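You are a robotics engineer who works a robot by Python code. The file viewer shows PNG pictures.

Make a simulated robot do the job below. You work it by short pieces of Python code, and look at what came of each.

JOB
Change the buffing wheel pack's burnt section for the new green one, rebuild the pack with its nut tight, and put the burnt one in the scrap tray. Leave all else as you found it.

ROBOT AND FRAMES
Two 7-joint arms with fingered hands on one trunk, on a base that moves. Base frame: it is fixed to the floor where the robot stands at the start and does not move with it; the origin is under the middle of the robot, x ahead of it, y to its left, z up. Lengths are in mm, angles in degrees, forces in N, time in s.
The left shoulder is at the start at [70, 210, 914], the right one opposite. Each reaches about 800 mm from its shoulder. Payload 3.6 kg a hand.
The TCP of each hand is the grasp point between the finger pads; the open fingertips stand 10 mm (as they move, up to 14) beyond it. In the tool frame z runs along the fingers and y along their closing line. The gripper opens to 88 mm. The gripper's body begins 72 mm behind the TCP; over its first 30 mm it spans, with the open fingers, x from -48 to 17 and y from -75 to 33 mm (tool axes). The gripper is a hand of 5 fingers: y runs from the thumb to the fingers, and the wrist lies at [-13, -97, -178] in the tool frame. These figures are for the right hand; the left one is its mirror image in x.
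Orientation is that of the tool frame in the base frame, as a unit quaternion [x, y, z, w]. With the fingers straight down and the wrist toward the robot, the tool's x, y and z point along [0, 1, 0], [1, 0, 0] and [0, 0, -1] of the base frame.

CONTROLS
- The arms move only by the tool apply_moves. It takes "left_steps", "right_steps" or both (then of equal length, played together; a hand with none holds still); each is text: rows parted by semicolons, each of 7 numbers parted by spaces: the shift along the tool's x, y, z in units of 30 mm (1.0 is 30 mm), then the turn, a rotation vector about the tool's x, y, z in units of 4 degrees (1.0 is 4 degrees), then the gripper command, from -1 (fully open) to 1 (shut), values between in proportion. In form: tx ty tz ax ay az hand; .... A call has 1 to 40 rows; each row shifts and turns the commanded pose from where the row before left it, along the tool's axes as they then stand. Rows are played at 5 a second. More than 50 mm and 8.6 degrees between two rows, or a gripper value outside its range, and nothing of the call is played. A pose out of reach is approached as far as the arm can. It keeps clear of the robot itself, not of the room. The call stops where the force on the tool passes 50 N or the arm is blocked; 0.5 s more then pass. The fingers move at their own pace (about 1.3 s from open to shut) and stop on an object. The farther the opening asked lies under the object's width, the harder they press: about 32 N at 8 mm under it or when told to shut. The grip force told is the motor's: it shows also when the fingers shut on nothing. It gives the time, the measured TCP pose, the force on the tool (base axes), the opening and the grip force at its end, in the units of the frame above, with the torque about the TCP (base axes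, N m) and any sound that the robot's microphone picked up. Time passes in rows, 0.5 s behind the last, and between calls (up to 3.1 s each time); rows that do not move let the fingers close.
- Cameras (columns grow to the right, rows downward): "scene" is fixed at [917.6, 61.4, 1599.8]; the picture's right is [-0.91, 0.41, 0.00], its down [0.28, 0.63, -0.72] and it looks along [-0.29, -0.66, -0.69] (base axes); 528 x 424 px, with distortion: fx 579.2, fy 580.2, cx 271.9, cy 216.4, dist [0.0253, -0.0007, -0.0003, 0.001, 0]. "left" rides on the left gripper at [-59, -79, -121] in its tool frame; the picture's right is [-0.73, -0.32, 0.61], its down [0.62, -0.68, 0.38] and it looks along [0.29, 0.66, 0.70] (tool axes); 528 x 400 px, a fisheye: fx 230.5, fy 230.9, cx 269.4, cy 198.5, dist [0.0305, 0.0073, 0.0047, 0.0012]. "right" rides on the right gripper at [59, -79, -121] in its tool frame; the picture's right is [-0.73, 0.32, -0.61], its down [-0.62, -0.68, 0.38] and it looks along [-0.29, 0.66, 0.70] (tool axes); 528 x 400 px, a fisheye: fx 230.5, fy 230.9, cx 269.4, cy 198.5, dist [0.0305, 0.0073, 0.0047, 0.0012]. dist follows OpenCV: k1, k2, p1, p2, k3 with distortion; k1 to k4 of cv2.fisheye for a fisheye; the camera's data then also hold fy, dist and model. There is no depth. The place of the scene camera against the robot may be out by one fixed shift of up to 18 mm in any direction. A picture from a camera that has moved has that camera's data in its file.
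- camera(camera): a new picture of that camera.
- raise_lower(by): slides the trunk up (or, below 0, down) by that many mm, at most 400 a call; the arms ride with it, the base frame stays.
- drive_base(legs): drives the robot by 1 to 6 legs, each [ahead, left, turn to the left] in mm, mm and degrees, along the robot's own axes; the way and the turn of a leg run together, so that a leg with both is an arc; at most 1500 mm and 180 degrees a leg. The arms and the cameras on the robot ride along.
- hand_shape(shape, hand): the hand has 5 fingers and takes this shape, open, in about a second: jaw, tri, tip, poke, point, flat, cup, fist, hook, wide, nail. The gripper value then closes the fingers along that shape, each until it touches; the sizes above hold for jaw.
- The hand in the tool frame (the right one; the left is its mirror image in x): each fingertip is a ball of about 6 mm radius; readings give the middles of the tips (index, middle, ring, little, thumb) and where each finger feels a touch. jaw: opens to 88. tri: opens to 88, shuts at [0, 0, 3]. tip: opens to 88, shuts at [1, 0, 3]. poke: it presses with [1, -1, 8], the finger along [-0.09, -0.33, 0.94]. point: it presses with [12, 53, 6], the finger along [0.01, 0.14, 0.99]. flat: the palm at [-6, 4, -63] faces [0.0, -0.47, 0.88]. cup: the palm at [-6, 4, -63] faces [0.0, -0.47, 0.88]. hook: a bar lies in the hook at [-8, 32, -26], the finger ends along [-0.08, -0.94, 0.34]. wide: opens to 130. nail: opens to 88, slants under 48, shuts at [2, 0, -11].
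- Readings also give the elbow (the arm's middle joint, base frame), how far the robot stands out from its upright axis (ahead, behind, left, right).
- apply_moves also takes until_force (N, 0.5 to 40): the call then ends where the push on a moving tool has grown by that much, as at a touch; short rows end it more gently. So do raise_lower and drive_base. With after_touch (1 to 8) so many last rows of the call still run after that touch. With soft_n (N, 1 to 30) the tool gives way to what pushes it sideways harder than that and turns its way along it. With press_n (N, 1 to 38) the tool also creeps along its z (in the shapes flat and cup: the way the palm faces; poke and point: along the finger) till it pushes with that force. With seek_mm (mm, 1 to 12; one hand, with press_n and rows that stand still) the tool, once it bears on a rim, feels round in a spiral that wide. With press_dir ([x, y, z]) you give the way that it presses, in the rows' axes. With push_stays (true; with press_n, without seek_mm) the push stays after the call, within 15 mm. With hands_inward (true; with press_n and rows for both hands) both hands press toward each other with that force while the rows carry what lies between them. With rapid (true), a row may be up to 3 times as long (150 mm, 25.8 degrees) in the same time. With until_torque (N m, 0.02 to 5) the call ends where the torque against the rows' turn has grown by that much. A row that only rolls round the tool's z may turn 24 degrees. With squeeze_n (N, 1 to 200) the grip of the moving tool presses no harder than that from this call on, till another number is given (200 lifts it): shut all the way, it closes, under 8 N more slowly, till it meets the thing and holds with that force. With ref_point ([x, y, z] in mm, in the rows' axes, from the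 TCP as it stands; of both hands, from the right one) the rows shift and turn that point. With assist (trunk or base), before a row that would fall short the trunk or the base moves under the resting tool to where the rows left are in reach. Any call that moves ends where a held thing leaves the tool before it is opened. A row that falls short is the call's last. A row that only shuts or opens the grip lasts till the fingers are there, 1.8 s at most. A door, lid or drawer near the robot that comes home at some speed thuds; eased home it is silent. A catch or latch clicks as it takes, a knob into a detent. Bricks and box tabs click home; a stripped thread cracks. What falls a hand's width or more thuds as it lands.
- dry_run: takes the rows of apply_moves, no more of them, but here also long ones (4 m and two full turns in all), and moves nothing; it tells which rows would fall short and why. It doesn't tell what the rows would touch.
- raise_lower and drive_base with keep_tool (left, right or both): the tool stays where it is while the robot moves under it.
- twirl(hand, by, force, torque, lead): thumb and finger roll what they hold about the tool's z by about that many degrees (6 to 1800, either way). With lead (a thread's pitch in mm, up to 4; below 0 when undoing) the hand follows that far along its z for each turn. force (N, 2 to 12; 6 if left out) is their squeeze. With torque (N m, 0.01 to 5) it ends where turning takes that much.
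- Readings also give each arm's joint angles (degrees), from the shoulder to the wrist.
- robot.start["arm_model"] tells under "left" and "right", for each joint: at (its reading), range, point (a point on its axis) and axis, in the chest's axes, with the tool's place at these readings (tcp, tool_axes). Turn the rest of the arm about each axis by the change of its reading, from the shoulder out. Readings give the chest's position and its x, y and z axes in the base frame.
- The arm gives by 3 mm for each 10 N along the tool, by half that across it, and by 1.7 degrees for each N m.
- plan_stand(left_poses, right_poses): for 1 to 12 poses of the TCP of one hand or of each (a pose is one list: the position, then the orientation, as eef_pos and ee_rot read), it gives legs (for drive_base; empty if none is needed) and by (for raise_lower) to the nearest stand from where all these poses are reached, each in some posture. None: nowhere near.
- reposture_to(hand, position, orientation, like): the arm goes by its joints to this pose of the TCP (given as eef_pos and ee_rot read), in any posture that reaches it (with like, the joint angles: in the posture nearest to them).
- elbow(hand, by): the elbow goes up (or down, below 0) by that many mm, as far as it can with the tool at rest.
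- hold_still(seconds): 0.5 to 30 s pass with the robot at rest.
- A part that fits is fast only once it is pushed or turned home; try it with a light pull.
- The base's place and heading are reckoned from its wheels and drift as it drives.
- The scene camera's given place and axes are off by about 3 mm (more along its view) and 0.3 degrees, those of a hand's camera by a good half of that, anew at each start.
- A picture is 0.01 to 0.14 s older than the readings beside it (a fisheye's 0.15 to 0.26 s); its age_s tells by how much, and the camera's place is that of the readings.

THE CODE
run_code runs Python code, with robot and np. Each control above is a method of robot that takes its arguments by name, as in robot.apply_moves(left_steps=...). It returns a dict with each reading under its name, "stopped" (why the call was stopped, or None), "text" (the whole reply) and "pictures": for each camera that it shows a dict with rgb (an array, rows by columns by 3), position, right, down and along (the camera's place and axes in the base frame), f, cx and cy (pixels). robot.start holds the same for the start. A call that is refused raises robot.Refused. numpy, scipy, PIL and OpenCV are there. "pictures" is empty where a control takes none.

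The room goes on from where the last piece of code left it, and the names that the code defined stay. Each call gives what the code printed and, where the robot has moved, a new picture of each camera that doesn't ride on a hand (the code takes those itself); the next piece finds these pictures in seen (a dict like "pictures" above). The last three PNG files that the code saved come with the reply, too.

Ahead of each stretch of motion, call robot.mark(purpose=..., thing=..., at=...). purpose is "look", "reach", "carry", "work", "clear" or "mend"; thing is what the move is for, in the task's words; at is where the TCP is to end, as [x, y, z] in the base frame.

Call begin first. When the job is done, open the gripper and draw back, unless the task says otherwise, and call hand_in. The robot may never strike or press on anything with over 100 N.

Request:
begin()

```text
The code runs in /workdir/runs/start0.
time_s: 0.0
left_eef_pos: [543.9, -79.0, 1030.0]
left_ee_rot: [0.708, 0.706, 0.0, 0.0]
left_wrist_force: [-0.1, 0.0, 0.8]
left_torque: [0.0, 0.01, -0.01]
left_grip_width: 87.8
left_grip_force: 0.0
left_shape: jaw
left_fingertips: [[-4.9, 49.2, 1.5], [9.1, 49.8, 2.4], [23.3, 50.0, -0.5], [36.4, 48.1, -15.6], [0.1, -49.3, 0.7]]
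left_joint angles: [137.4, -3.1, -107.2, 58.2, 108.4, -80.8, 58.2]
left_elbow: [283.3, 167.8, 1133.4]
right_eef_pos: [378.1, -424.9, 1025.3]
right_ee_rot: [0.707, 0.707, 0.0, 0.0]
right_wrist_force: [0.3, -0.4, -0.3]
right_torque: [0.01, -0.01, 0.0]
right_grip_width: 87.4
right_grip_force: 0.1
right_shape: jaw
right_fingertips: [[5.6, 49.3, 2.0], [-8.7, 49.7, 2.7], [-23.2, 49.9, 0.4], [-36.2, 48.0, -16.7], [0.5, -49.9, 1.2]]
right_joint angles: [27.7, 120.6, 4.2, 101.7, 118.7, -78.5, 12.4]
right_elbow: [20.8, -473.9, 1068.8]
trunk travel left (down, up): [-450.0, 490.0]
robot x, y, heading: [-0.1, 0.7, 0.1]
stands out: [608.0, 267.0, 267.0, 546.0]
chest position: [1.7, -1.0, 914.2]
chest axes: [[1.0, 0.0, -0.0019], [0.0, 1.0, 0.0018], [0.0019, -0.0018, 1.0]]
at 0 s; pictures: scene
```

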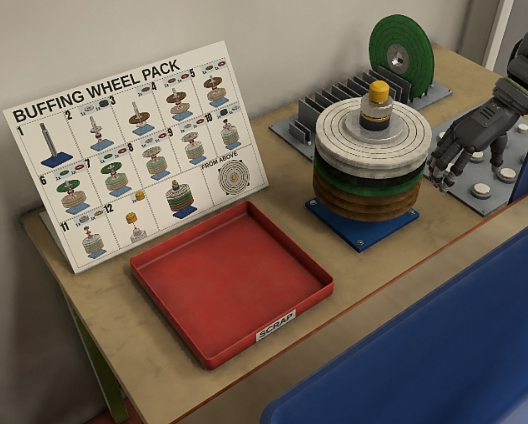

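```python
from PIL import Image
import cv2, json
print(robot.start.keys())
print(robot.start['arm_model'])
P={}
for c in ['scene','left','right']:
    r=robot.camera(camera=c)
    p=r['pictures'][c]; P[c]=p
    print(c,{k:v for k,v in p.items() if k!='rgb'})
    Image.fromarray(p['rgb']).resize((1056*1,int(p['rgb'].shape[0]*2)),Image.LANCZOS).save(f'{c}.png')
```

```text
dict_keys(['stopped', 'text', 'time_s', 'left_eef_pos', 'left_ee_rot', 'left_wrist_force', 'left_torque', 'left_grip_width', 'left_grip_force', 'left_shape', 'left_fingertips', 'left_joint angles', 'left_elbow', 'right_eef_pos', 'right_ee_rot', 'right_wrist_force', 'right_torque', 'right_grip_width', 'right_grip_force', 'right_shape', 'right_fingertips', 'right_joint angles', 'right_elbow', 'trunk travel left (down, up)', 'robot x, y, heading', 'stands out', 'chest position', 'chest axes', 'pictures', 'arm_model'])
{'left': {'at': [137.44, -3.06, -107.19, 58.19, 108.38, -80.76, 58.22], 'range': [[-66.0, 170.0], [-23.0, 147.0], [-147.0, 147.0], [2.0, 144.0], [-164.0, 164.0], [-81.0, 81.0], [-172.0, 172.0]], 'point': [[68.2, 144.0, 0.0], [68.2, 212.0, -0.1], [130.3, 207.2, 67.7], [280.4, 168.2, 219.1], [341.9, 103.4, 258.5], [443.1, -62.6, 295.8], [476.4, -62.8, 252.0]], 'axis': [[0.0, -1.0, 0.0018], [-0.7379, 0.0012, 0.6749], [-0.674, 0.0521, -0.7369], [0.7156, 0.294, -0.6337], [-0.5113, 0.8385, -0.1884], [-0.6773, -0.5281, -0.5123], [-0.6043, 0.0021, 0.7968]], 'slides': [False, False, False, False, False, False, False], 'tcp': [540.5, -75.7, 118.3], 'tool_axes': [[-0.0001, 1.0, -0.0027], [1.0, 0.0001, 0.0031], [0.0031, -0.0027, -1.0]]}, 'right': {'at': [27.67, 120.58, 4.21, 101.65, 118.71, -78.48, 12.36], 'range': [[-66.0, 170.0], [-23.0, 147.0], [-147.0, 147.0], [2.0, 144.0], [-164.0, 164.0], [-81.0, 81.0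], [-172.0, 172.0]], 'point': [[68.2, -140.7, 0.5], [68.2, -208.6, 0.7], [46.4, -287.8, 42.2], [20.3, -471.4, 154.4], [100.9, -476.0, 209.3], [275.8, -434.1, 292.3], [309.0, -434.3, 248.5]], 'axis': [[0.0, -1.0, 0.0018], [-0.8847, -0.0008, -0.4661], [-0.2372, -0.8601, 0.4517], [-0.4652, 0.5087, 0.7245], [0.8832, 0.2112, 0.4188], [0.1708, -0.9764, 0.1322], [0.6044, -0.0022, -0.7967]], 'slides': [False, False, False, False, False, False, False], 'tcp': [373.2, -422.0, 114.7], 'tool_axes': [[-0.0003, 1.0, -0.0029], [1.0, 0.0003, 0.0033], [0.0033, -0.0029, -1.0]]}}
scene {'position': array([ 917.6,   61.4, 1599.8]), 'right': array([-0.9125,  0.409 ,  0.    ]), 'down': array([ 0.284 ,  0.6337, -0.7196]), 'along': array([-0.2943, -0.6566, -0.6944]), 'f': 579.2, 'cx': 271.9, 'cy': 216.4, 'fy': 580.2, 'dist': array([ 0.0253, -0.0007, -0.0003,  0.001 ,  0.    ]), 'model': 'radial', 'age_s': 0.023}
left {'position': array([ 466.4, -139.1, 1150.3]), 'right': array([-0.3231, -0.726 , -0.6071]), 'down': array([-0.6818,  0.6235, -0.3826]), 'along': array([ 0.6562,  0.2903, -0.6964]), 'f': 230.5, 'cx': 269.4, 'cy': 198.5, 'fy': 230.9, 'dist': array([0.0305, 0.0073, 0.0047, 0.0012]), 'model': 'fisheye', 'age_s': 0.198}
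right {'position': array([ 297.7, -367.4, 1147.7]), 'right': array([ 0.3232, -0.7252,  0.608 ]), 'down': array([-0.6808, -0.6244, -0.3829]), 'along': array([ 0.6574, -0.2901, -0.6955]), 'f': 230.5, 'cx': 269.4, 'cy': 198.5, 'fy': 230.9, 'dist': array([0.0305, 0.0073, 0.0047, 0.0012]), 'model': 'fisheye', 'age_s': 0.245}
at 0 s; pictures: scene.png, left.png, right.png
```

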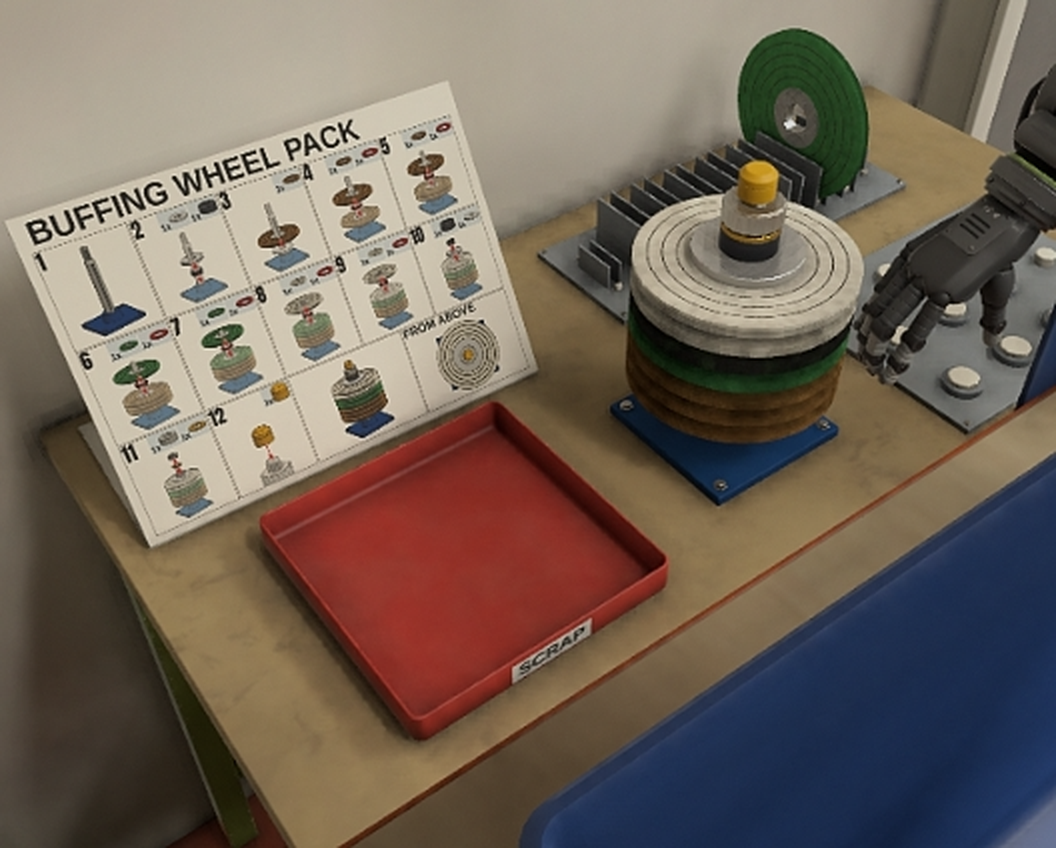

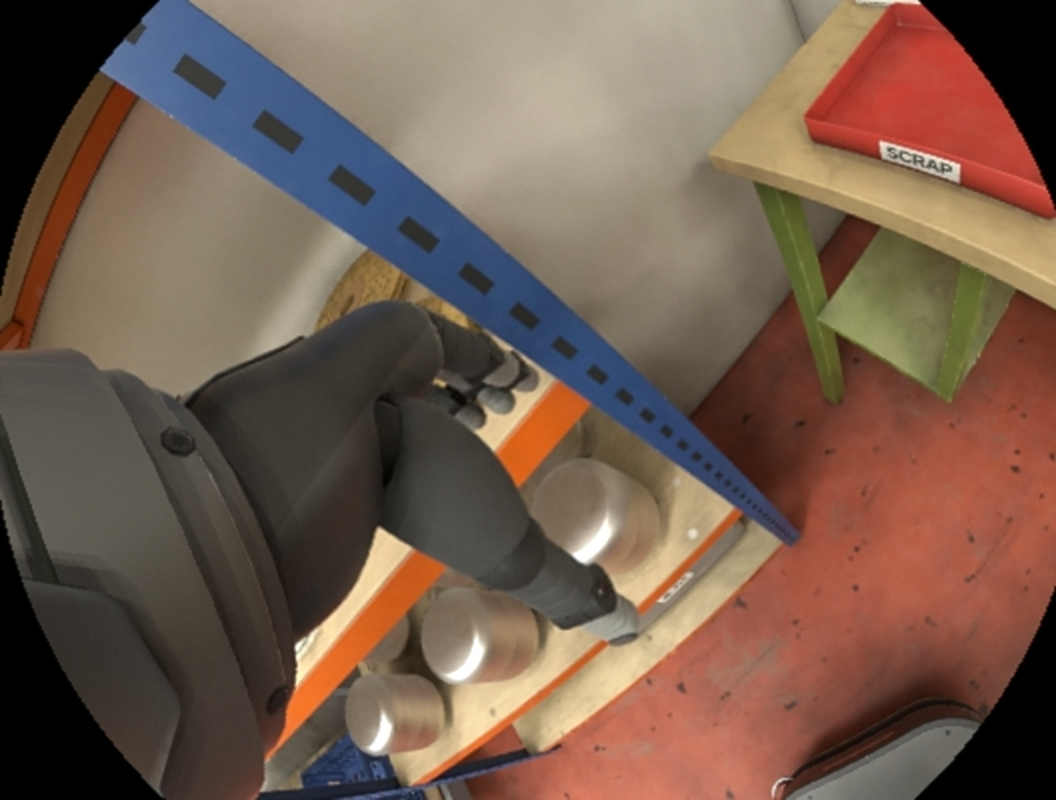

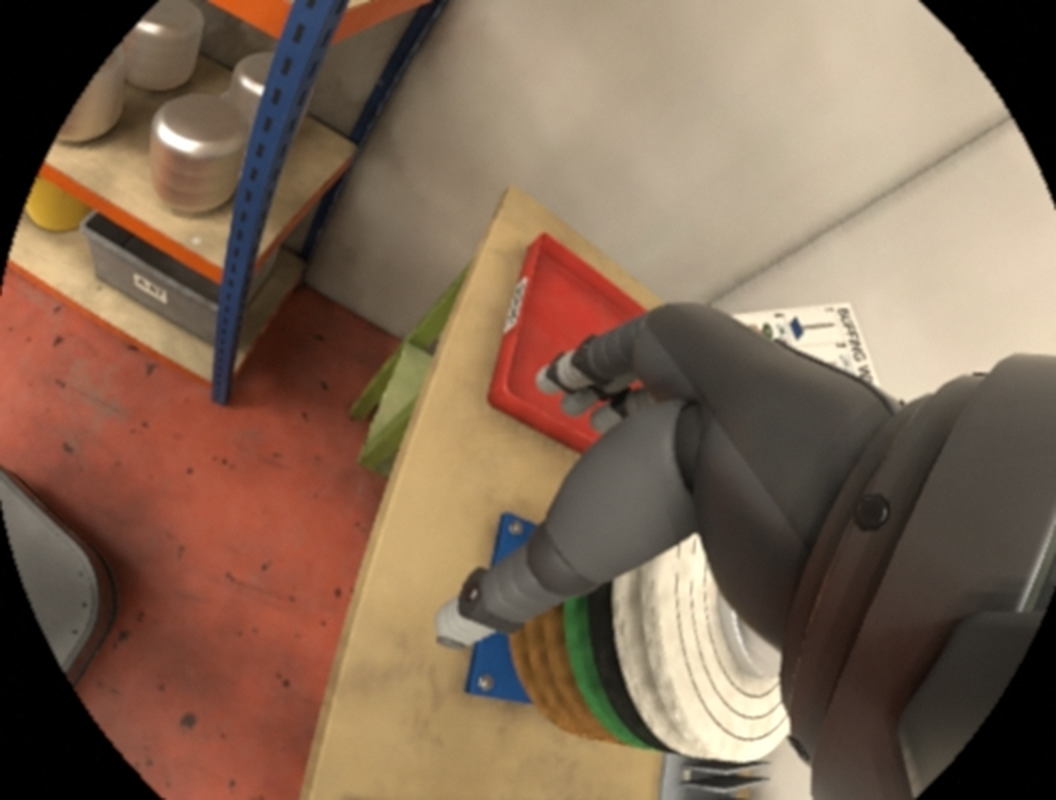

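```python
def crop(p,box,s,name):
    im=Image.fromarray(p['rgb'] if isinstance(p,dict) else p).crop(box)
    im=im.resize((int(im.width*s),int(im.height*s)),Image.BICUBIC); im.save(name); return im
# average several frames to lower the grain
def avg(c,n=6):
    ps=[robot.camera(camera=c)['pictures'][c] for _ in range(n)]
    p=dict(ps[-1]); p['rgb']=np.mean([q['rgb'].astype(float) for q in ps],0).round().astype(np.uint8); return p
S0=avg('scene',8)
crop(S0,(0,35,275,280),4.5,'a.png')
crop(S0,(290,60,450,260),6,'b.png')
crop(S0,(260,0,528,230),4.5,'c.png')
```

```text
at 0 s; pictures: a.png, b.png, c.png
```

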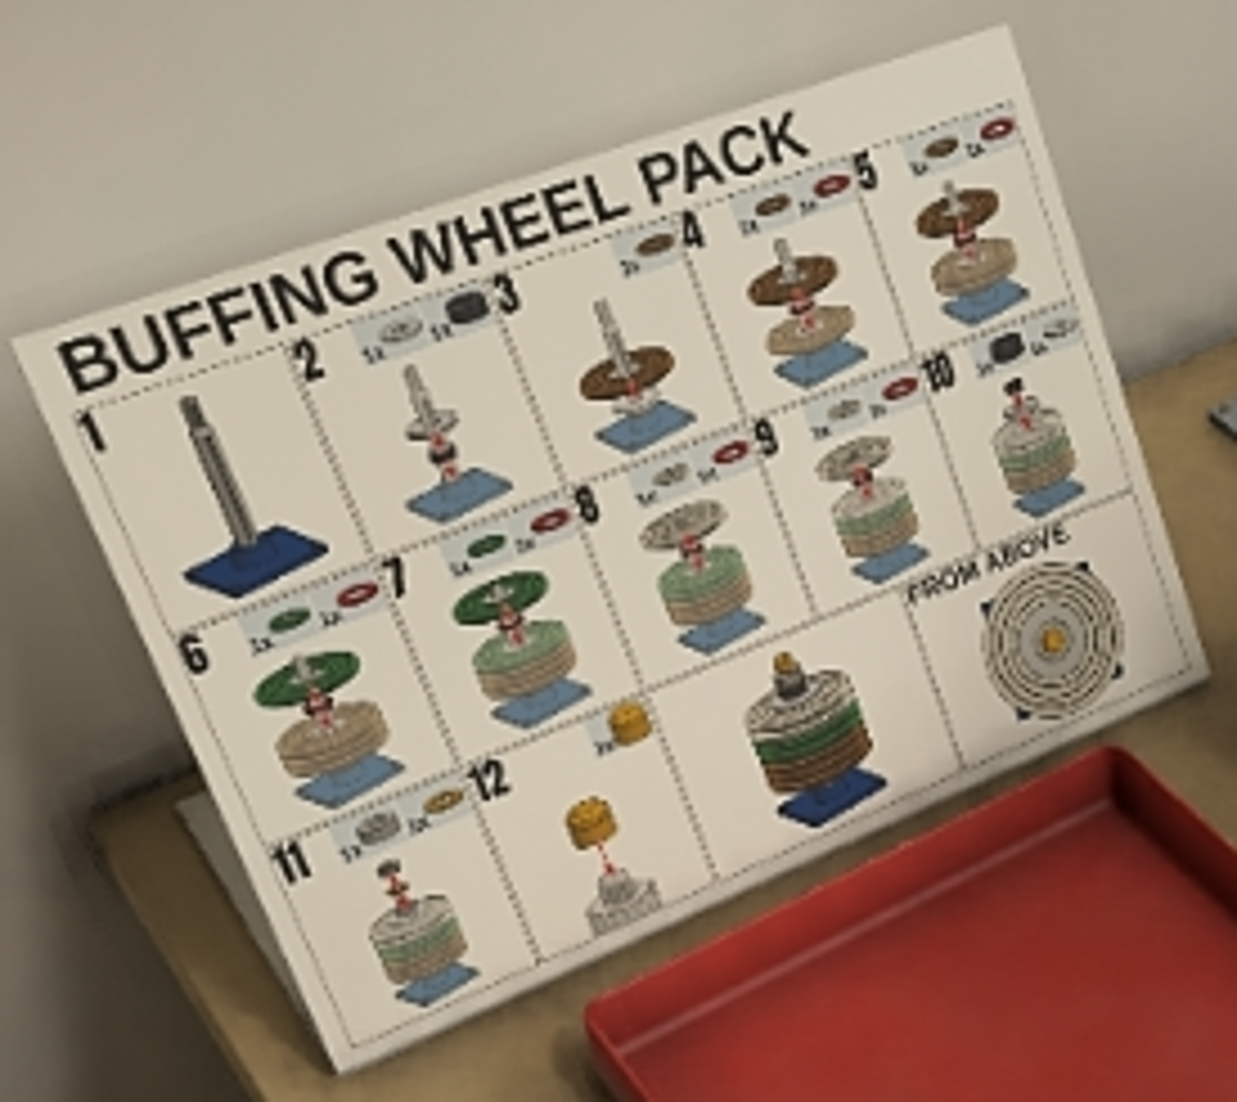

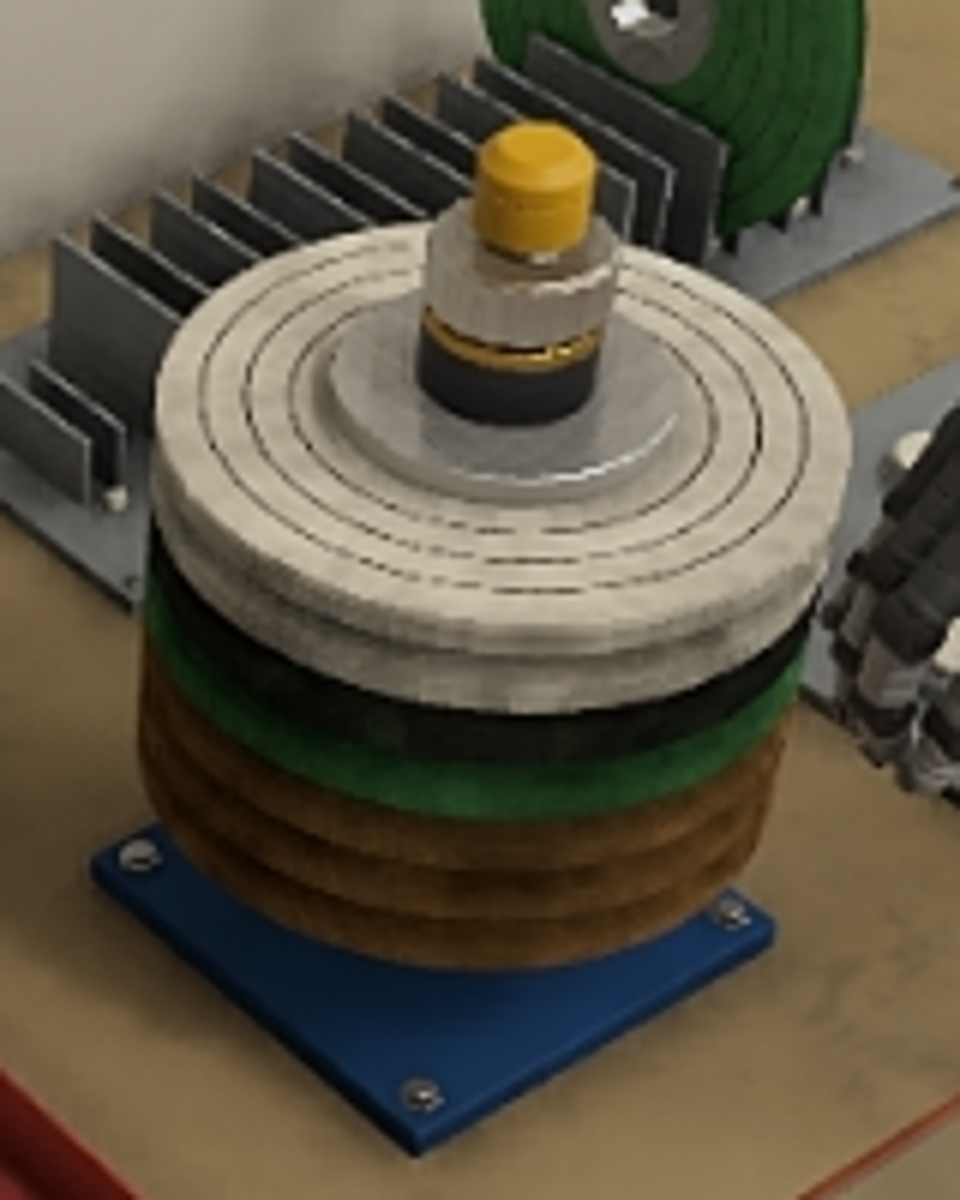

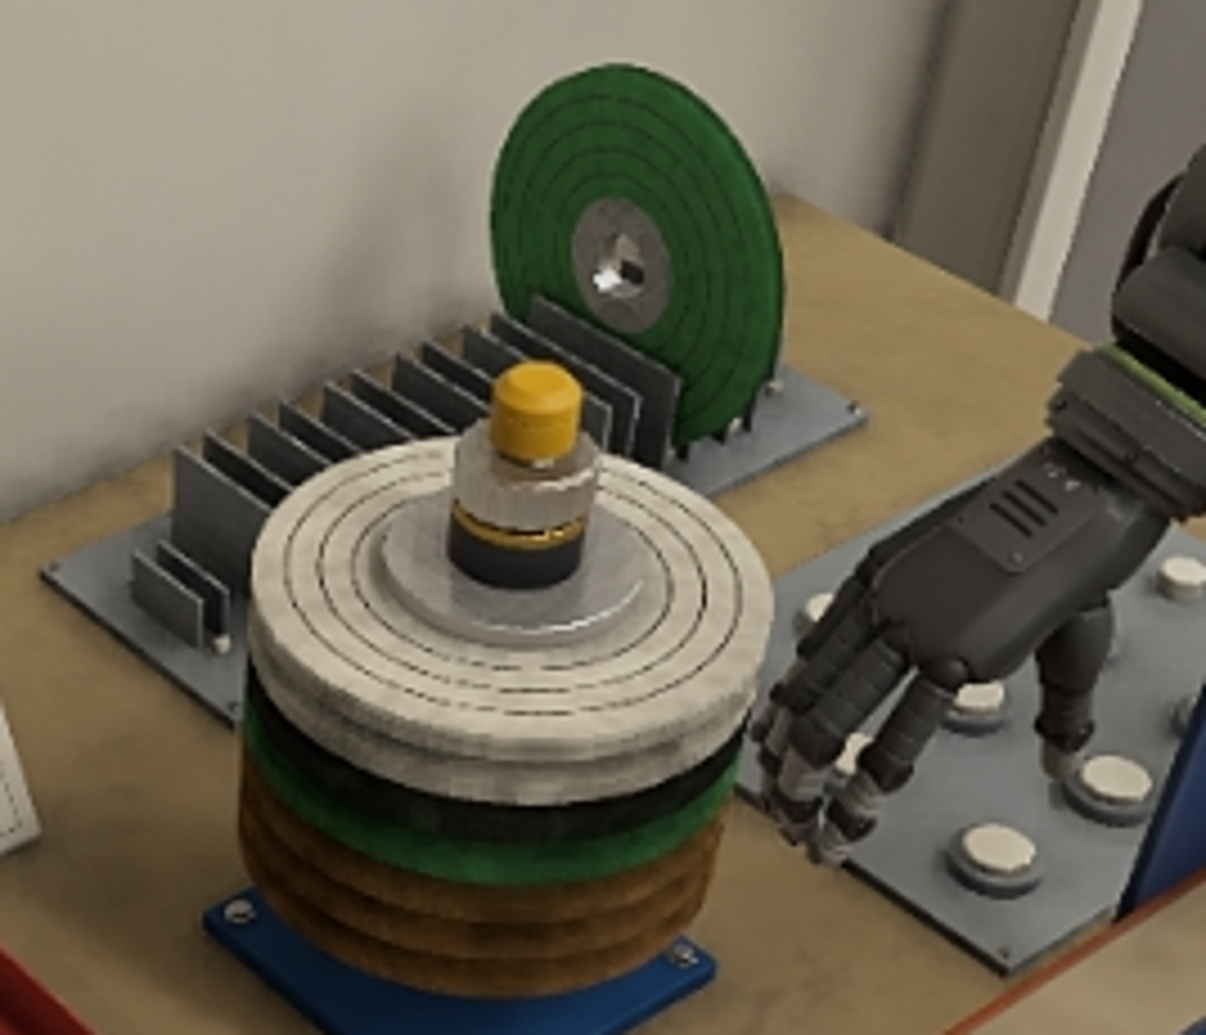

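```python
from scipy.spatial.transform import Rotation as Rot
from scipy.optimize import least_squares
def Kof(p): return np.array([[p['f'],0,p['cx']],[0,p['fy'],p['cy']],[0,0,1.]])
def Rc(p):
    M=np.array([p['right'],p['down'],p['along']],float); U,_,V=np.linalg.svd(M); return U@V
def ray(p,uv):
    uv=np.array(uv,float).reshape(-1,1,2)
    if p['model']=='fisheye':
        x=(uv[:,0,0]-p['cx'])/p['f']; y=(uv[:,0,1]-p['cy'])/p['fy']
        td=np.hypot(x,y); t=td.copy(); k=p['dist']
        for _ in range(30): t=td/(1+k[0]*t**2+k[1]*t**4+k[2]*t**6+k[3]*t**8)
        s=np.sin(t)/np.maximum(td,1e-9); d=np.c_[x*s,y*s,np.cos(t)]
    else:
        n=cv2.undistortPoints(uv,Kof(p),np.array(p['dist'],float)).reshape(-1,2); d=np.c_[n,np.ones(len(n))]
    d=d@Rc(p); d/=np.linalg.norm(d,axis=1)[:,None]
    return d[0] if len(d)==1 else d
def proj(p,X):
    X=np.array(X,float).reshape(-1,3); c=(X-p['position'])@Rc(p).T
    if p['model']=='fisheye':
        r=np.hypot(c[:,0],c[:,1]); t=np.arctan2(r,c[:,2]); k=p['dist']
        td=t*(1+k[0]*t**2+k[1]*t**4+k[2]*t**6+k[3]*t**8); s=td/np.maximum(r,1e-9)
        uv=np.c_[p['f']*c[:,0]*s+p['cx'],p['fy']*c[:,1]*s+p['cy']]
    else:
        uv=cv2.projectPoints(c,np.zeros(3),np.zeros(3),Kof(p),np.array(p['dist'],float))[0].reshape(-1,2)
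    return uv[0] if len(uv)==1 else uv
def onz(p,uv,z):
    d=np.atleast_2d(ray(p,uv)); o=p['position']; X=o+d*((z-o[2])/d[:,2])[:,None]
    return X[0] if len(X)==1 else X
def tri(obs):
    A=np.zeros((3,3));b=np.zeros(3)
    for p,uv in obs:
        d=ray(p,uv);M=np.eye(3)-np.outer(d,d);A+=M;b+=M@p['position']
    X=np.linalg.solve(A,b)
    return X.round(1),[np.round(proj(p,X)-uv,1).tolist() for p,uv in obs]
np.set_printoptions(suppress=True,precision=2,linewidth=150)
R0=avg('right',6); L0=avg('left',6)
def gcrop(p,box,s,name,step=10,pts=None,lines=None):
    from PIL import ImageDraw
    im=Image.fromarray(p['rgb']).crop(box); im=im.resize((int(im.width*s),int(im.height*s)),Image.BICUBIC)
    d=ImageDraw.Draw(im)
    f=lambda u,v:((u+.5-box[0])*s,(v+.5-box[1])*s)
    if step:
        for u in range(-(-box[0]//step)*step,box[2],step):
            x,_=f(u,0); d.line([(x,0),(x,8)],fill=(0,255,255)); d.text((x+2,8),str(u),fill=(0,255,255))
            for v in range(-(-box[1]//step)*step,box[3],step):
                x,y=f(u,v); d.point([(x,y),(x+1,y),(x,y+1),(x-1,y),(x,y-1)],fill=(0,255,255))
        for v in range(-(-box[1]//step)*step,box[3],step):
            _,y=f(0,v); d.line([(0,y),(8,y)],fill=(0,255,255)); d.text((10,y-5),str(v),fill=(0,255,255))
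    if pts is not None:
        for u,v in np.reshape(pts,(-1,2)):
            x,y=f(u,v); d.ellipse([x-2,y-2,x+2,y+2],outline=(255,0,255))
    if lines is not None:
        for L in lines: d.line([f(u,v) for u,v in L],fill=(255,0,255))
    im.save(name); return im
gcrop(R0,(200,80,420,400),3.6,'a.png',20)
gcrop(S0,(290,170,440,270),7,'b.png')
gcrop(L0,(340,0,528,200),5,'c.png',20)
```

```text
at 0 s; pictures: a.png, b.png, c.png
```

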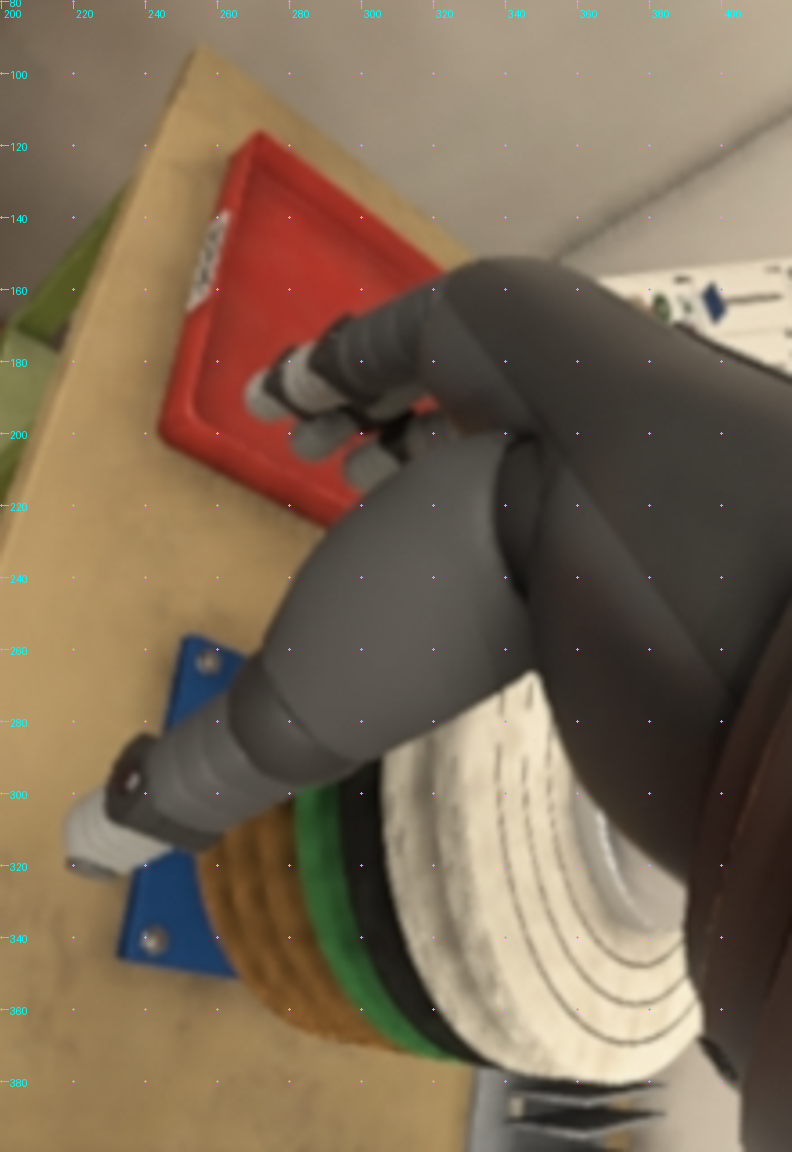

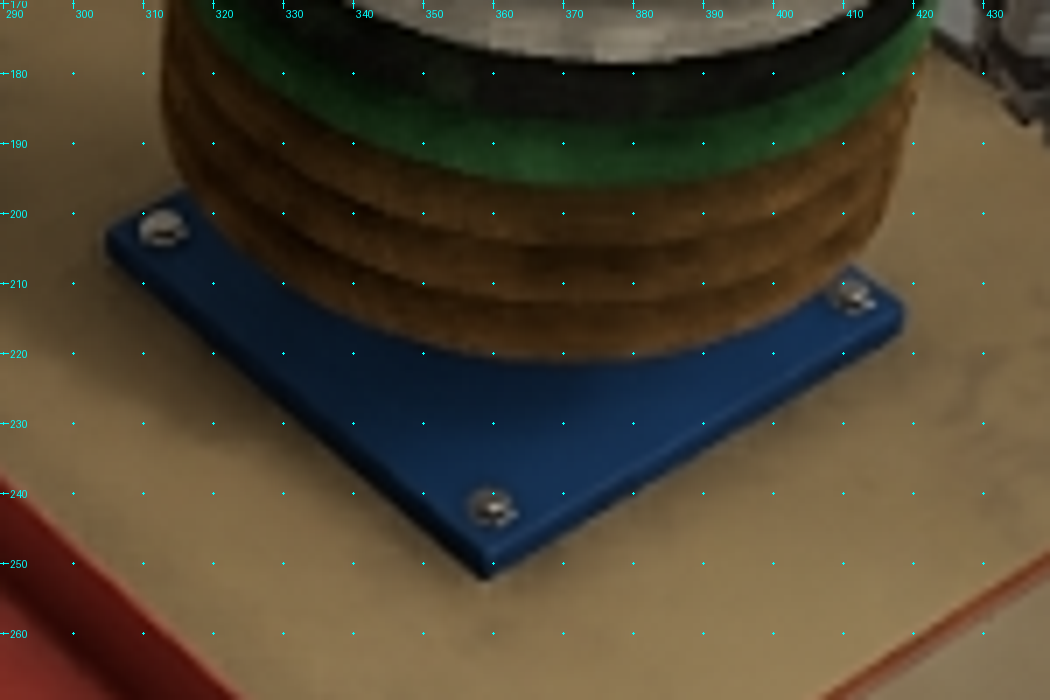

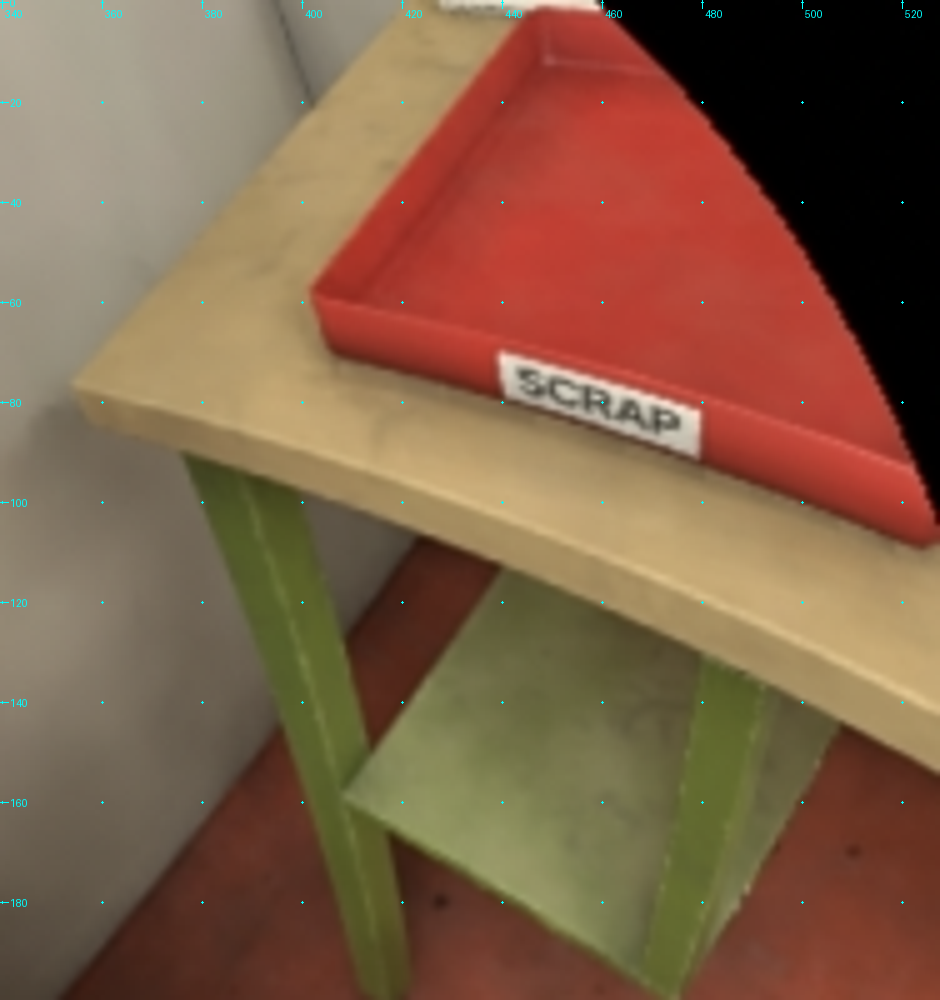

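```python
print('screw A',tri([(S0,(359.7,242.2)),(R0,(257.3,263.6))]))
print('screw B',tri([(S0,(411.2,211.6)),(R0,(242.3,340.8))]))
print('table corner',tri([(L0,(354,76.5)),(R0,(255.3,91.5))]))
print('tray corner',tri([(L0,(402,57.5)),(R0,(272,116)),(S0,(209,359))]))
print('tray corner',tri([(L0,(402,57.5)),(R0,(272,116))]))
print('label',tri([(L0,(439.5,69.5)),(R0,(262.5,138.5)),(S0,(256,333.5))]))
print('label2',tri([(L0,(479.7,81.5)),(R0,(257,162)),(S0,(295,309))]))
gcrop(S0,(120,190,350,380),5,'a.png')
gcrop(S0,(260,0,528,230),4.5,'b.png')
```

```text
screw A (array([ 470.1, -537.9,  824.9]), [[1.2, 1.9], [2.3, 0.4]])
screw B (array([ 340.8, -564.7,  828.6]), [[1.2, 1.8], [2.7, 0.5]])
table corner (array([ 910.9, -325.5,  805.8]), [[0.2, 0.5], [0.4, -0.2]])
tray corner (array([ 809.7, -405.7,  844.6]), [[1.4, -0.8], [1.0, -0.3], [0.7, 3.4]])
tray corner (array([ 814.6, -405.3,  839.9]), [[0.1, 0.4], [0.3, -0.1]])
label (array([ 726.4, -422.4,  836.1]), [[2.2, -0.1], [2.1, -0.7], [0.9, 4.0]])
label2 (array([ 650.6, -440.2,  836.7]), [[2.1, -0.7], [1.6, -0.4], [0.7, 3.6]])
at 0 s; pictures: a.png, b.png
```

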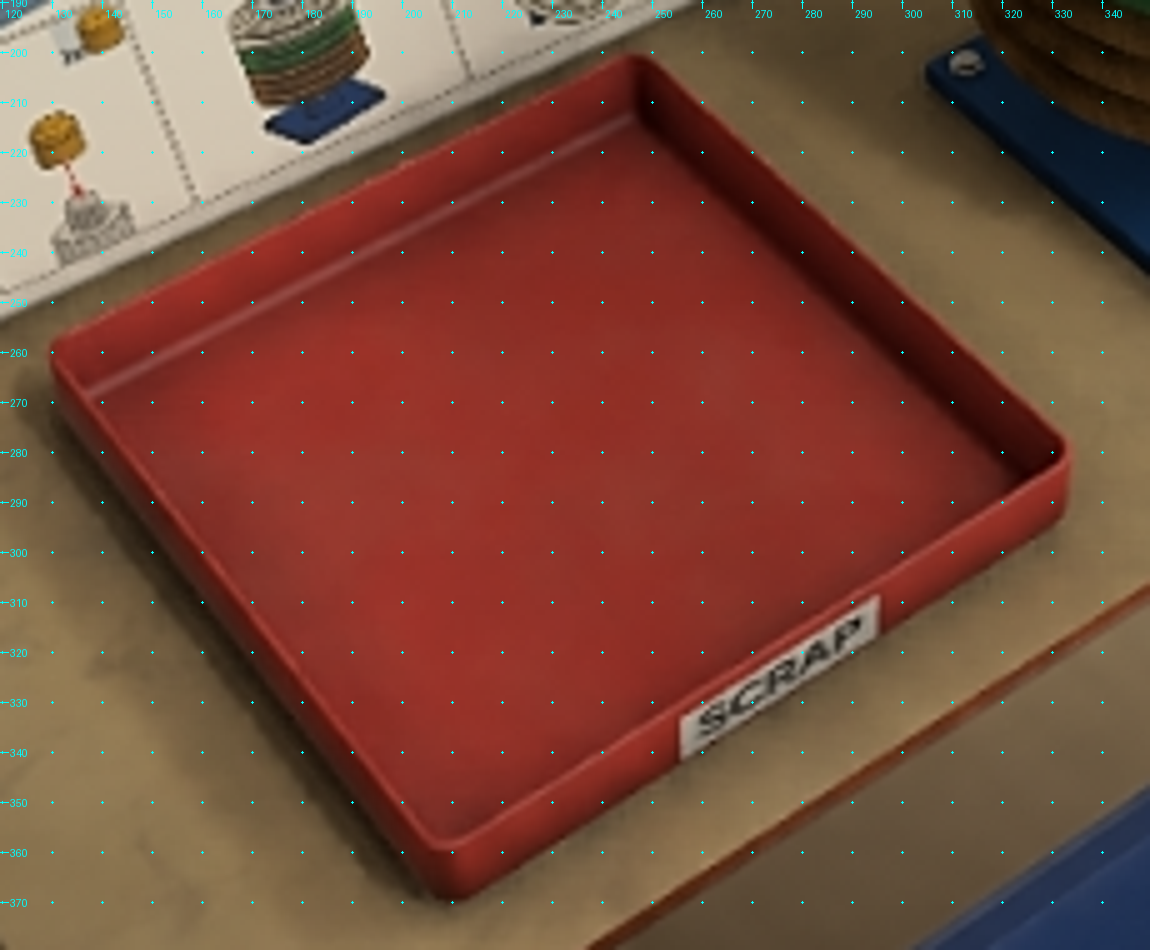

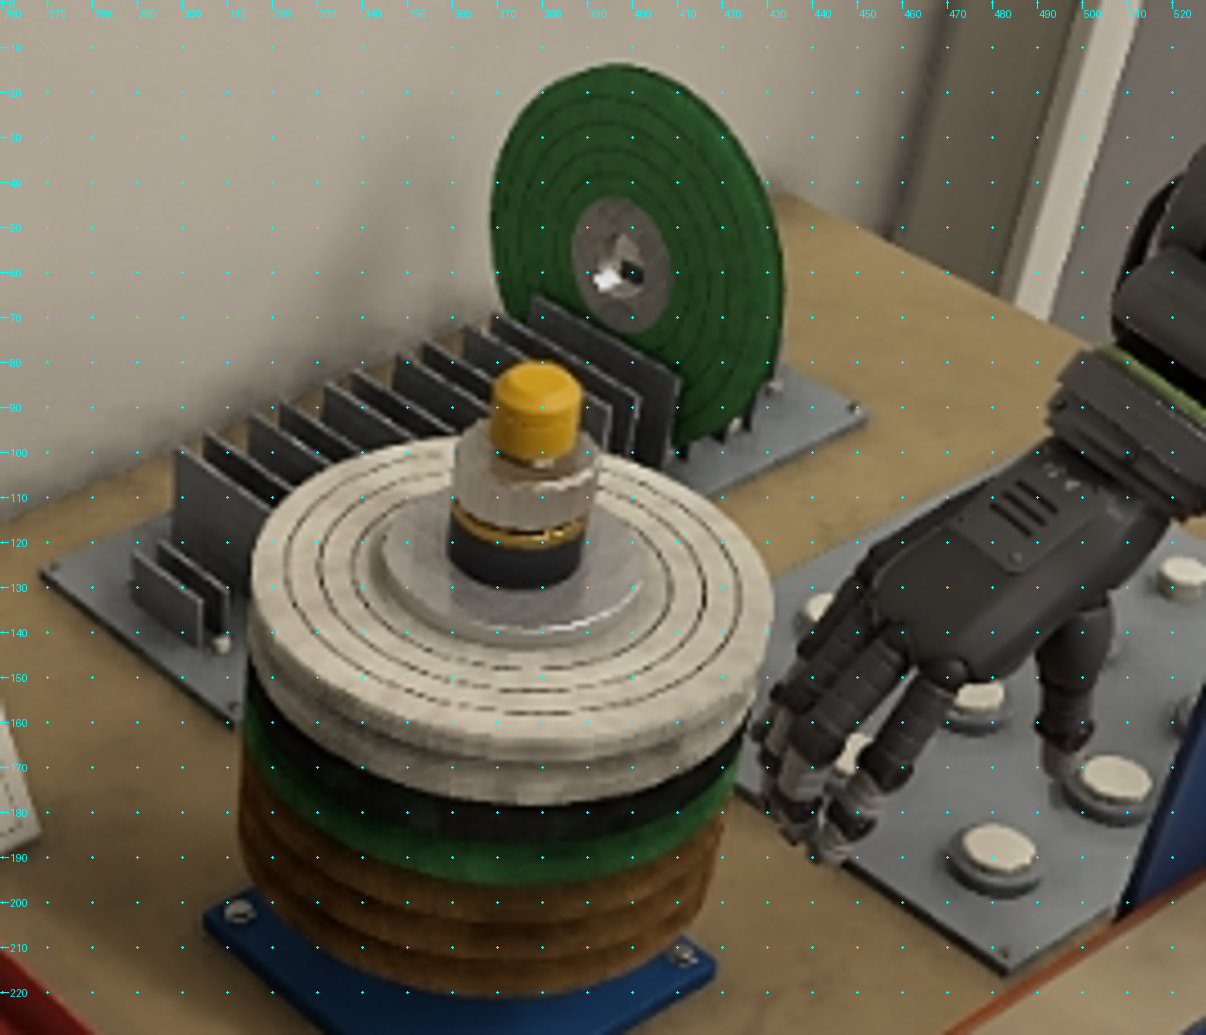

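```python
st=robot.start
def tips(r,h):
    return np.array(r[h+'_eef_pos'])+Rot.from_quat(r[h+'_ee_rot']).apply(np.array(r[h+'_fingertips']))
T=tips(st,'right'); print(T); print(proj(S0,T)); print(proj(R0,T))
gcrop(S0,(410,130,528,220),9,'a.png',pts=proj(S0,T))
obs=[[('S',(359.7,242.2)),('R',(257.3,263.6))],[('S',(411.2,211.6)),('R',(242.3,340.8))],
[('L',(402,57.5)),('R',(272,116)),('S',(208.5,359))],[('L',(439.5,69.5)),('R',(262.5,138.5)),('S',(255.7,333))],[('L',(479.7,81.5)),('R',(257,162)),('S',(295,308.7))]]
def res(x):
    S=dict(S0); S['position']=S0['position']+x
    C={'S':S,'R':R0,'L':L0}; e=[]
    for o in obs:
        X,r=tri([(C[c],uv) for c,uv in o]); 
        A=np.zeros((3,3));b=np.zeros(3)
        for c,uv in o:
            d=ray(C[c],uv);M=np.eye(3)-np.outer(d,d);A+=M;b+=M@C[c]['position']
        X=np.linalg.solve(A,b)
        for c,uv in o: e+=list(proj(C[c],X)-uv)
    e+=list(proj(S,T[4])-(494.8,169))+list(proj(S,T[0])-(443.5,187.5))
    return np.r_[e,x/15]
s=least_squares(res,np.zeros(3)); print(s.x,s.fun)
```

```text
[[ 427.4 -419.3 1023.3]
 [ 427.8 -433.6 1022.6]
 [ 428.  -448.1 1024.9]
 [ 426.1 -461.1 1042. ]
 [ 328.2 -424.4 1024.1]]
[[441.22 196.77]
 [435.15 191.35]
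 [429.62 184.43]
 [427.75 170.31]
 [493.15 176.54]]
[[274.24 188.31]
 [286.2  199.31]
 [300.   208.78]
 [324.62 212.67]
 [227.8  306.64]]
[  4.93   5.12 -10.13] [-0.07 -0.11 -0.13 -0.02 -0.02 -0.04 -0.05 -0.01 -0.03  0.64  0.12 -0.18 -0.24 -0.71  0.49  1.34  1.24 -0.49  0.16  0.37  0.04  0.88  0.58 -0.24
 -0.   -0.18  0.5  -0.38 -0.2   1.12  0.33  0.34 -0.68]
at 0 s; pictures: a.png
```

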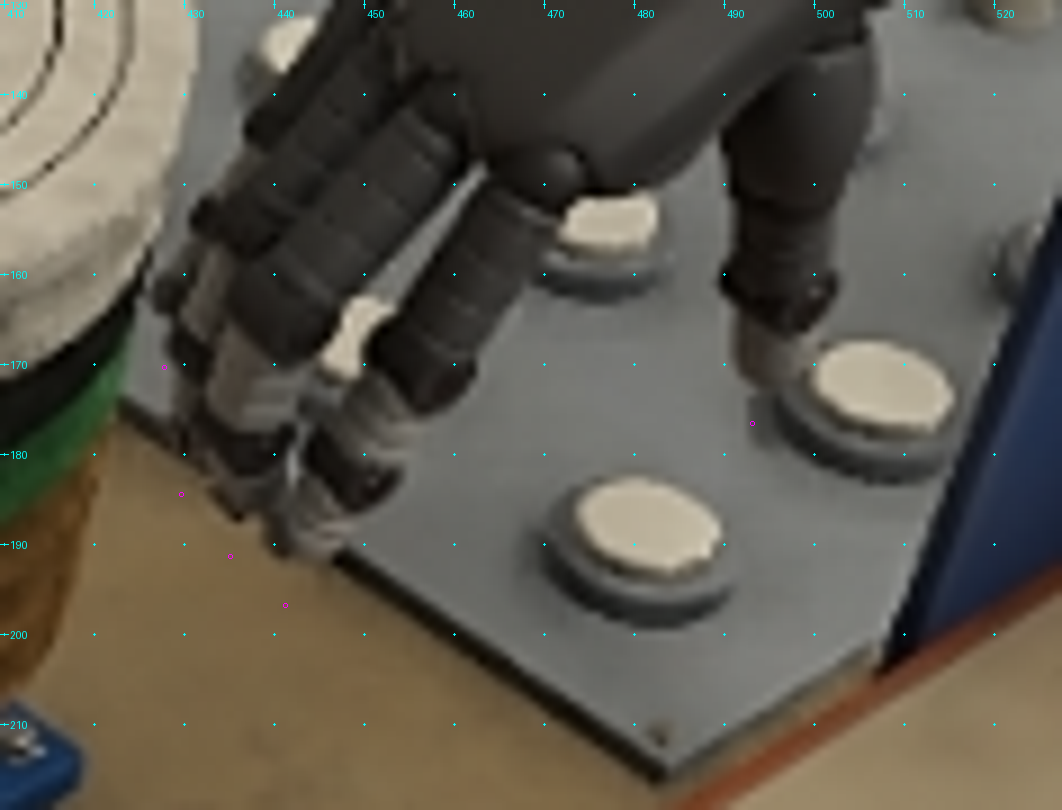

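```python
SH=s.x.copy()
def fixS(p):
    q=dict(p); q['position']=np.array([917.6,61.4,1599.8])+SH; return q
S=fixS(S0)
print('screw A',tri([(S,(359.7,242.2)),(R0,(257.3,263.6))]))
print('screw B',tri([(S,(411.2,211.6)),(R0,(242.3,340.8))]))
print('tray corner',tri([(L0,(402,57.5)),(R0,(272,116)),(S,(208.5,359))]))
zt=810
for n,uv,z in [('screwC',(312.7,202),822),('tray1',(208.5,359.5),838),('tray2',(333.5,280),838),('tray3',(247,200),838),('tray4',(129.5,260),838),
 ('rack1',(268.3,127.5),zt+4),('rack2',(311,160),zt+4),('rack3',(452,91),zt+4),('plate1',(483,215),zt+4),('plate2',(422.5,173.5),zt+4),('plate back',(432,128),zt+4),('plate back',(484,102),zt+4),
 ('bench back corner',(434,42),zt),('bench side',(497,77),zt),('bench back l',(20,215),zt),('bench l',(140,423),zt),('sign1',(75,273),zt),('sign2',(269,186),zt),
 ('puck',(481.5,188),zt+14),('puck',(507.5,172),zt+14),('puck',(476.5,153.5),zt+14),('puck',(522.5,127),zt+14),('puck',(450,166),zt+14),('puck',(443,135),zt+14)]:
    print(n,onz(S,uv,z))
print('front edge',onz(R0,[(255.3,91.5),(200,235),(153,395)],zt),onz(L0,[(354,76.5),(527,142)],zt))
# top-down ortho image
def ortho(p,z,x0,x1,y0,y1,s=1.0):
    xs=np.arange(x0,x1,1/s); ys=np.arange(y1,y0,-1/s); X,Y=np.meshgrid(xs,ys)
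    uv=proj(p,np.c_[X.ravel(),Y.ravel(),np.full(X.size,z)]).astype(np.float32)
    return cv2.remap(p['rgb'],uv[:,0].reshape(X.shape),uv[:,1].reshape(X.shape),cv2.INTER_CUBIC)
Image.fromarray(ortho(S,zt,-300,1100,-1200,-200,0.9)).save('a.png')
```

```text
screw A (array([ 474. , -539. ,  813.7]), [[-0.1, -0.1], [-0.1, -0.0]])
screw B (array([ 341.6, -568.7,  814. ]), [[-0.0, -0.0], [-0.1, -0.0]])
tray corner (array([ 815. , -404.9,  839.4]), [[-0.0, 0.6], [0.1, -0.2], [-0.2, -0.7]])
screwC [ 507.68 -663.69  822.  ]
tray1 [ 815.11 -403.71  838.  ]
tray2 [ 572.41 -462.06  838.  ]
tray3 [ 629.13 -705.27  838.  ]
tray4 [ 873.48 -646.05  838.  ]
rack1 [ 481.6  -937.45  814.  ]
rack2 [ 446.25 -791.24  814.  ]
rack3 [   5.66 -891.43  814.  ]
plate1 [ 221.43 -504.23  814.  ]
plate2 [ 255.05 -655.86  814.  ]
plate back [ 142.01 -782.13  814.  ]
plate back [ -34.   -819.43  814.  ]
bench back corner [ -107.71 -1124.9    810.  ]
bench side [-143.29 -903.19  810.  ]
bench back l [1035.67 -873.7   810.  ]
bench l [ 933.72 -364.2   810.  ]
sign1 [ 966.3  -681.75  810.  ]
sign2 [ 560.87 -754.89  810.  ]
puck [ 182.93 -560.71  824.  ]
puck [ 102.51 -579.12  824.  ]
puck [ 120.74 -655.    824.  ]
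puck [ -34.12 -690.73  824.  ]
puck [ 197.59 -643.47  824.  ]
puck [ 145.55 -739.14  824.  ]
front edge [[ 900.99 -325.69  810.  ]
 [ 456.22 -426.59  810.  ]
 [ 213.23 -478.52  810.  ]] [[ 907.22 -324.12  810.  ]
 [ 535.16 -405.37  810.  ]]
at 0 s; pictures: a.png
```

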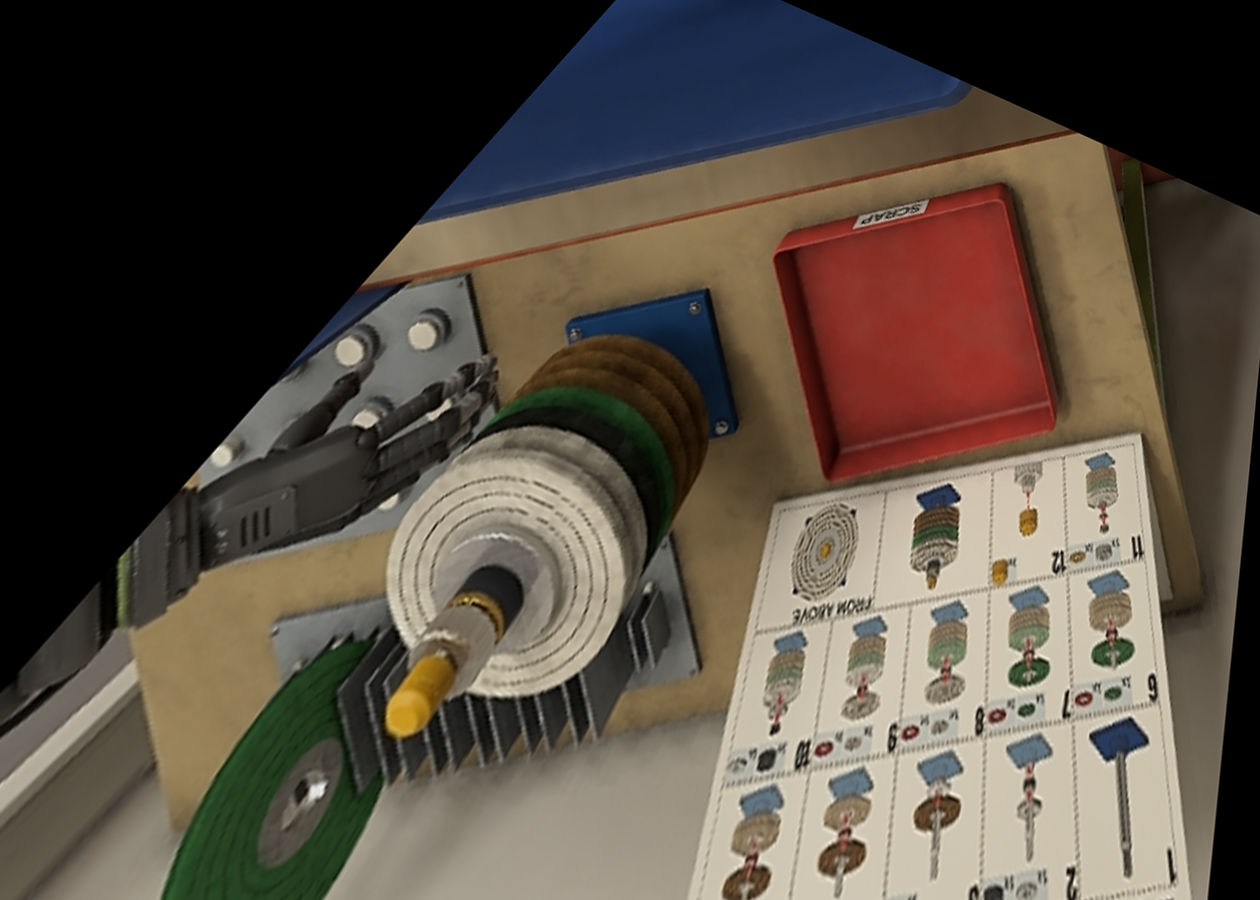

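```python
import time
print('post foot',tri([(L0,(397,270.5)),(R0,(110,201))]), onz(L0,(397,270.5),0), onz(R0,(110,201),0))
print('rear post foot',onz(R0,(152,135),0))
print('other post foot',onz(L0,(279,375),0))
print('bench leg',onz(L0,(417,201),0),onz(R0,(178,207),0))
print('bench leg',onz(L0,(472,200),0),onz(R0,(190,236),0))
print('base',onz(L0,[(400,385),(470,350),(490,360)],250),onz(R0,[(0,233),(50,280),(55,305),(35,335)],250))
C0=np.array([422.6,-620.3])
def circ(c,r,z,n=72):
    a=np.linspace(0,2*np.pi,n+1); return np.c_[c[0]+r*np.cos(a),c[1]+r*np.sin(a),np.full(n+1,z)]
def fitcirc(obs,x0,fix=None):
    # obs list of (p, uv list); returns cx,cy,z,r
    def f(x):
        e=[]
        for p,uv in obs:
            X=np.atleast_2d(onz(p,uv,x[2])); e+=list(np.hypot(X[:,0]-x[0],X[:,1]-x[1])-x[3])
        if fix:
            for i,v in fix.items(): e.append(10*(x[i]-v))
        return e
    s=least_squares(f,x0); return s.x,np.std(s.fun)
gcrop(S0,(300,70,445,200),8,'a.png',5)
gcrop(R0,(280,250,410,400),7,'b.png',10)
```

```text
post foot (array([665.4, -90. ,   9. ]), [[0.0, -0.5], [-0.5, 0.1]]) [665.   -88.23   0.  ] [670.23 -89.24   0.  ]
rear post foot [1146.32   21.05    0.  ]
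other post foot [472.1  746.17   0.  ]
bench leg [ 879.52 -373.3     0.  ] [ 888.92 -381.89    0.  ]
bench leg [ 696.16 -582.54    0.  ] [ 795.88 -525.44    0.  ]
base [[ 252.71   94.53  250.  ]
 [ 240.37 -165.95  250.  ]
 [ 173.96 -204.4   250.  ]] [[ 224.23   80.17  250.  ]
 [ 225.42 -163.77  250.  ]
 [ 170.24 -225.67  250.  ]
 [  48.89 -224.84  250.  ]]
at 0 s; pictures: a.png, b.png
```

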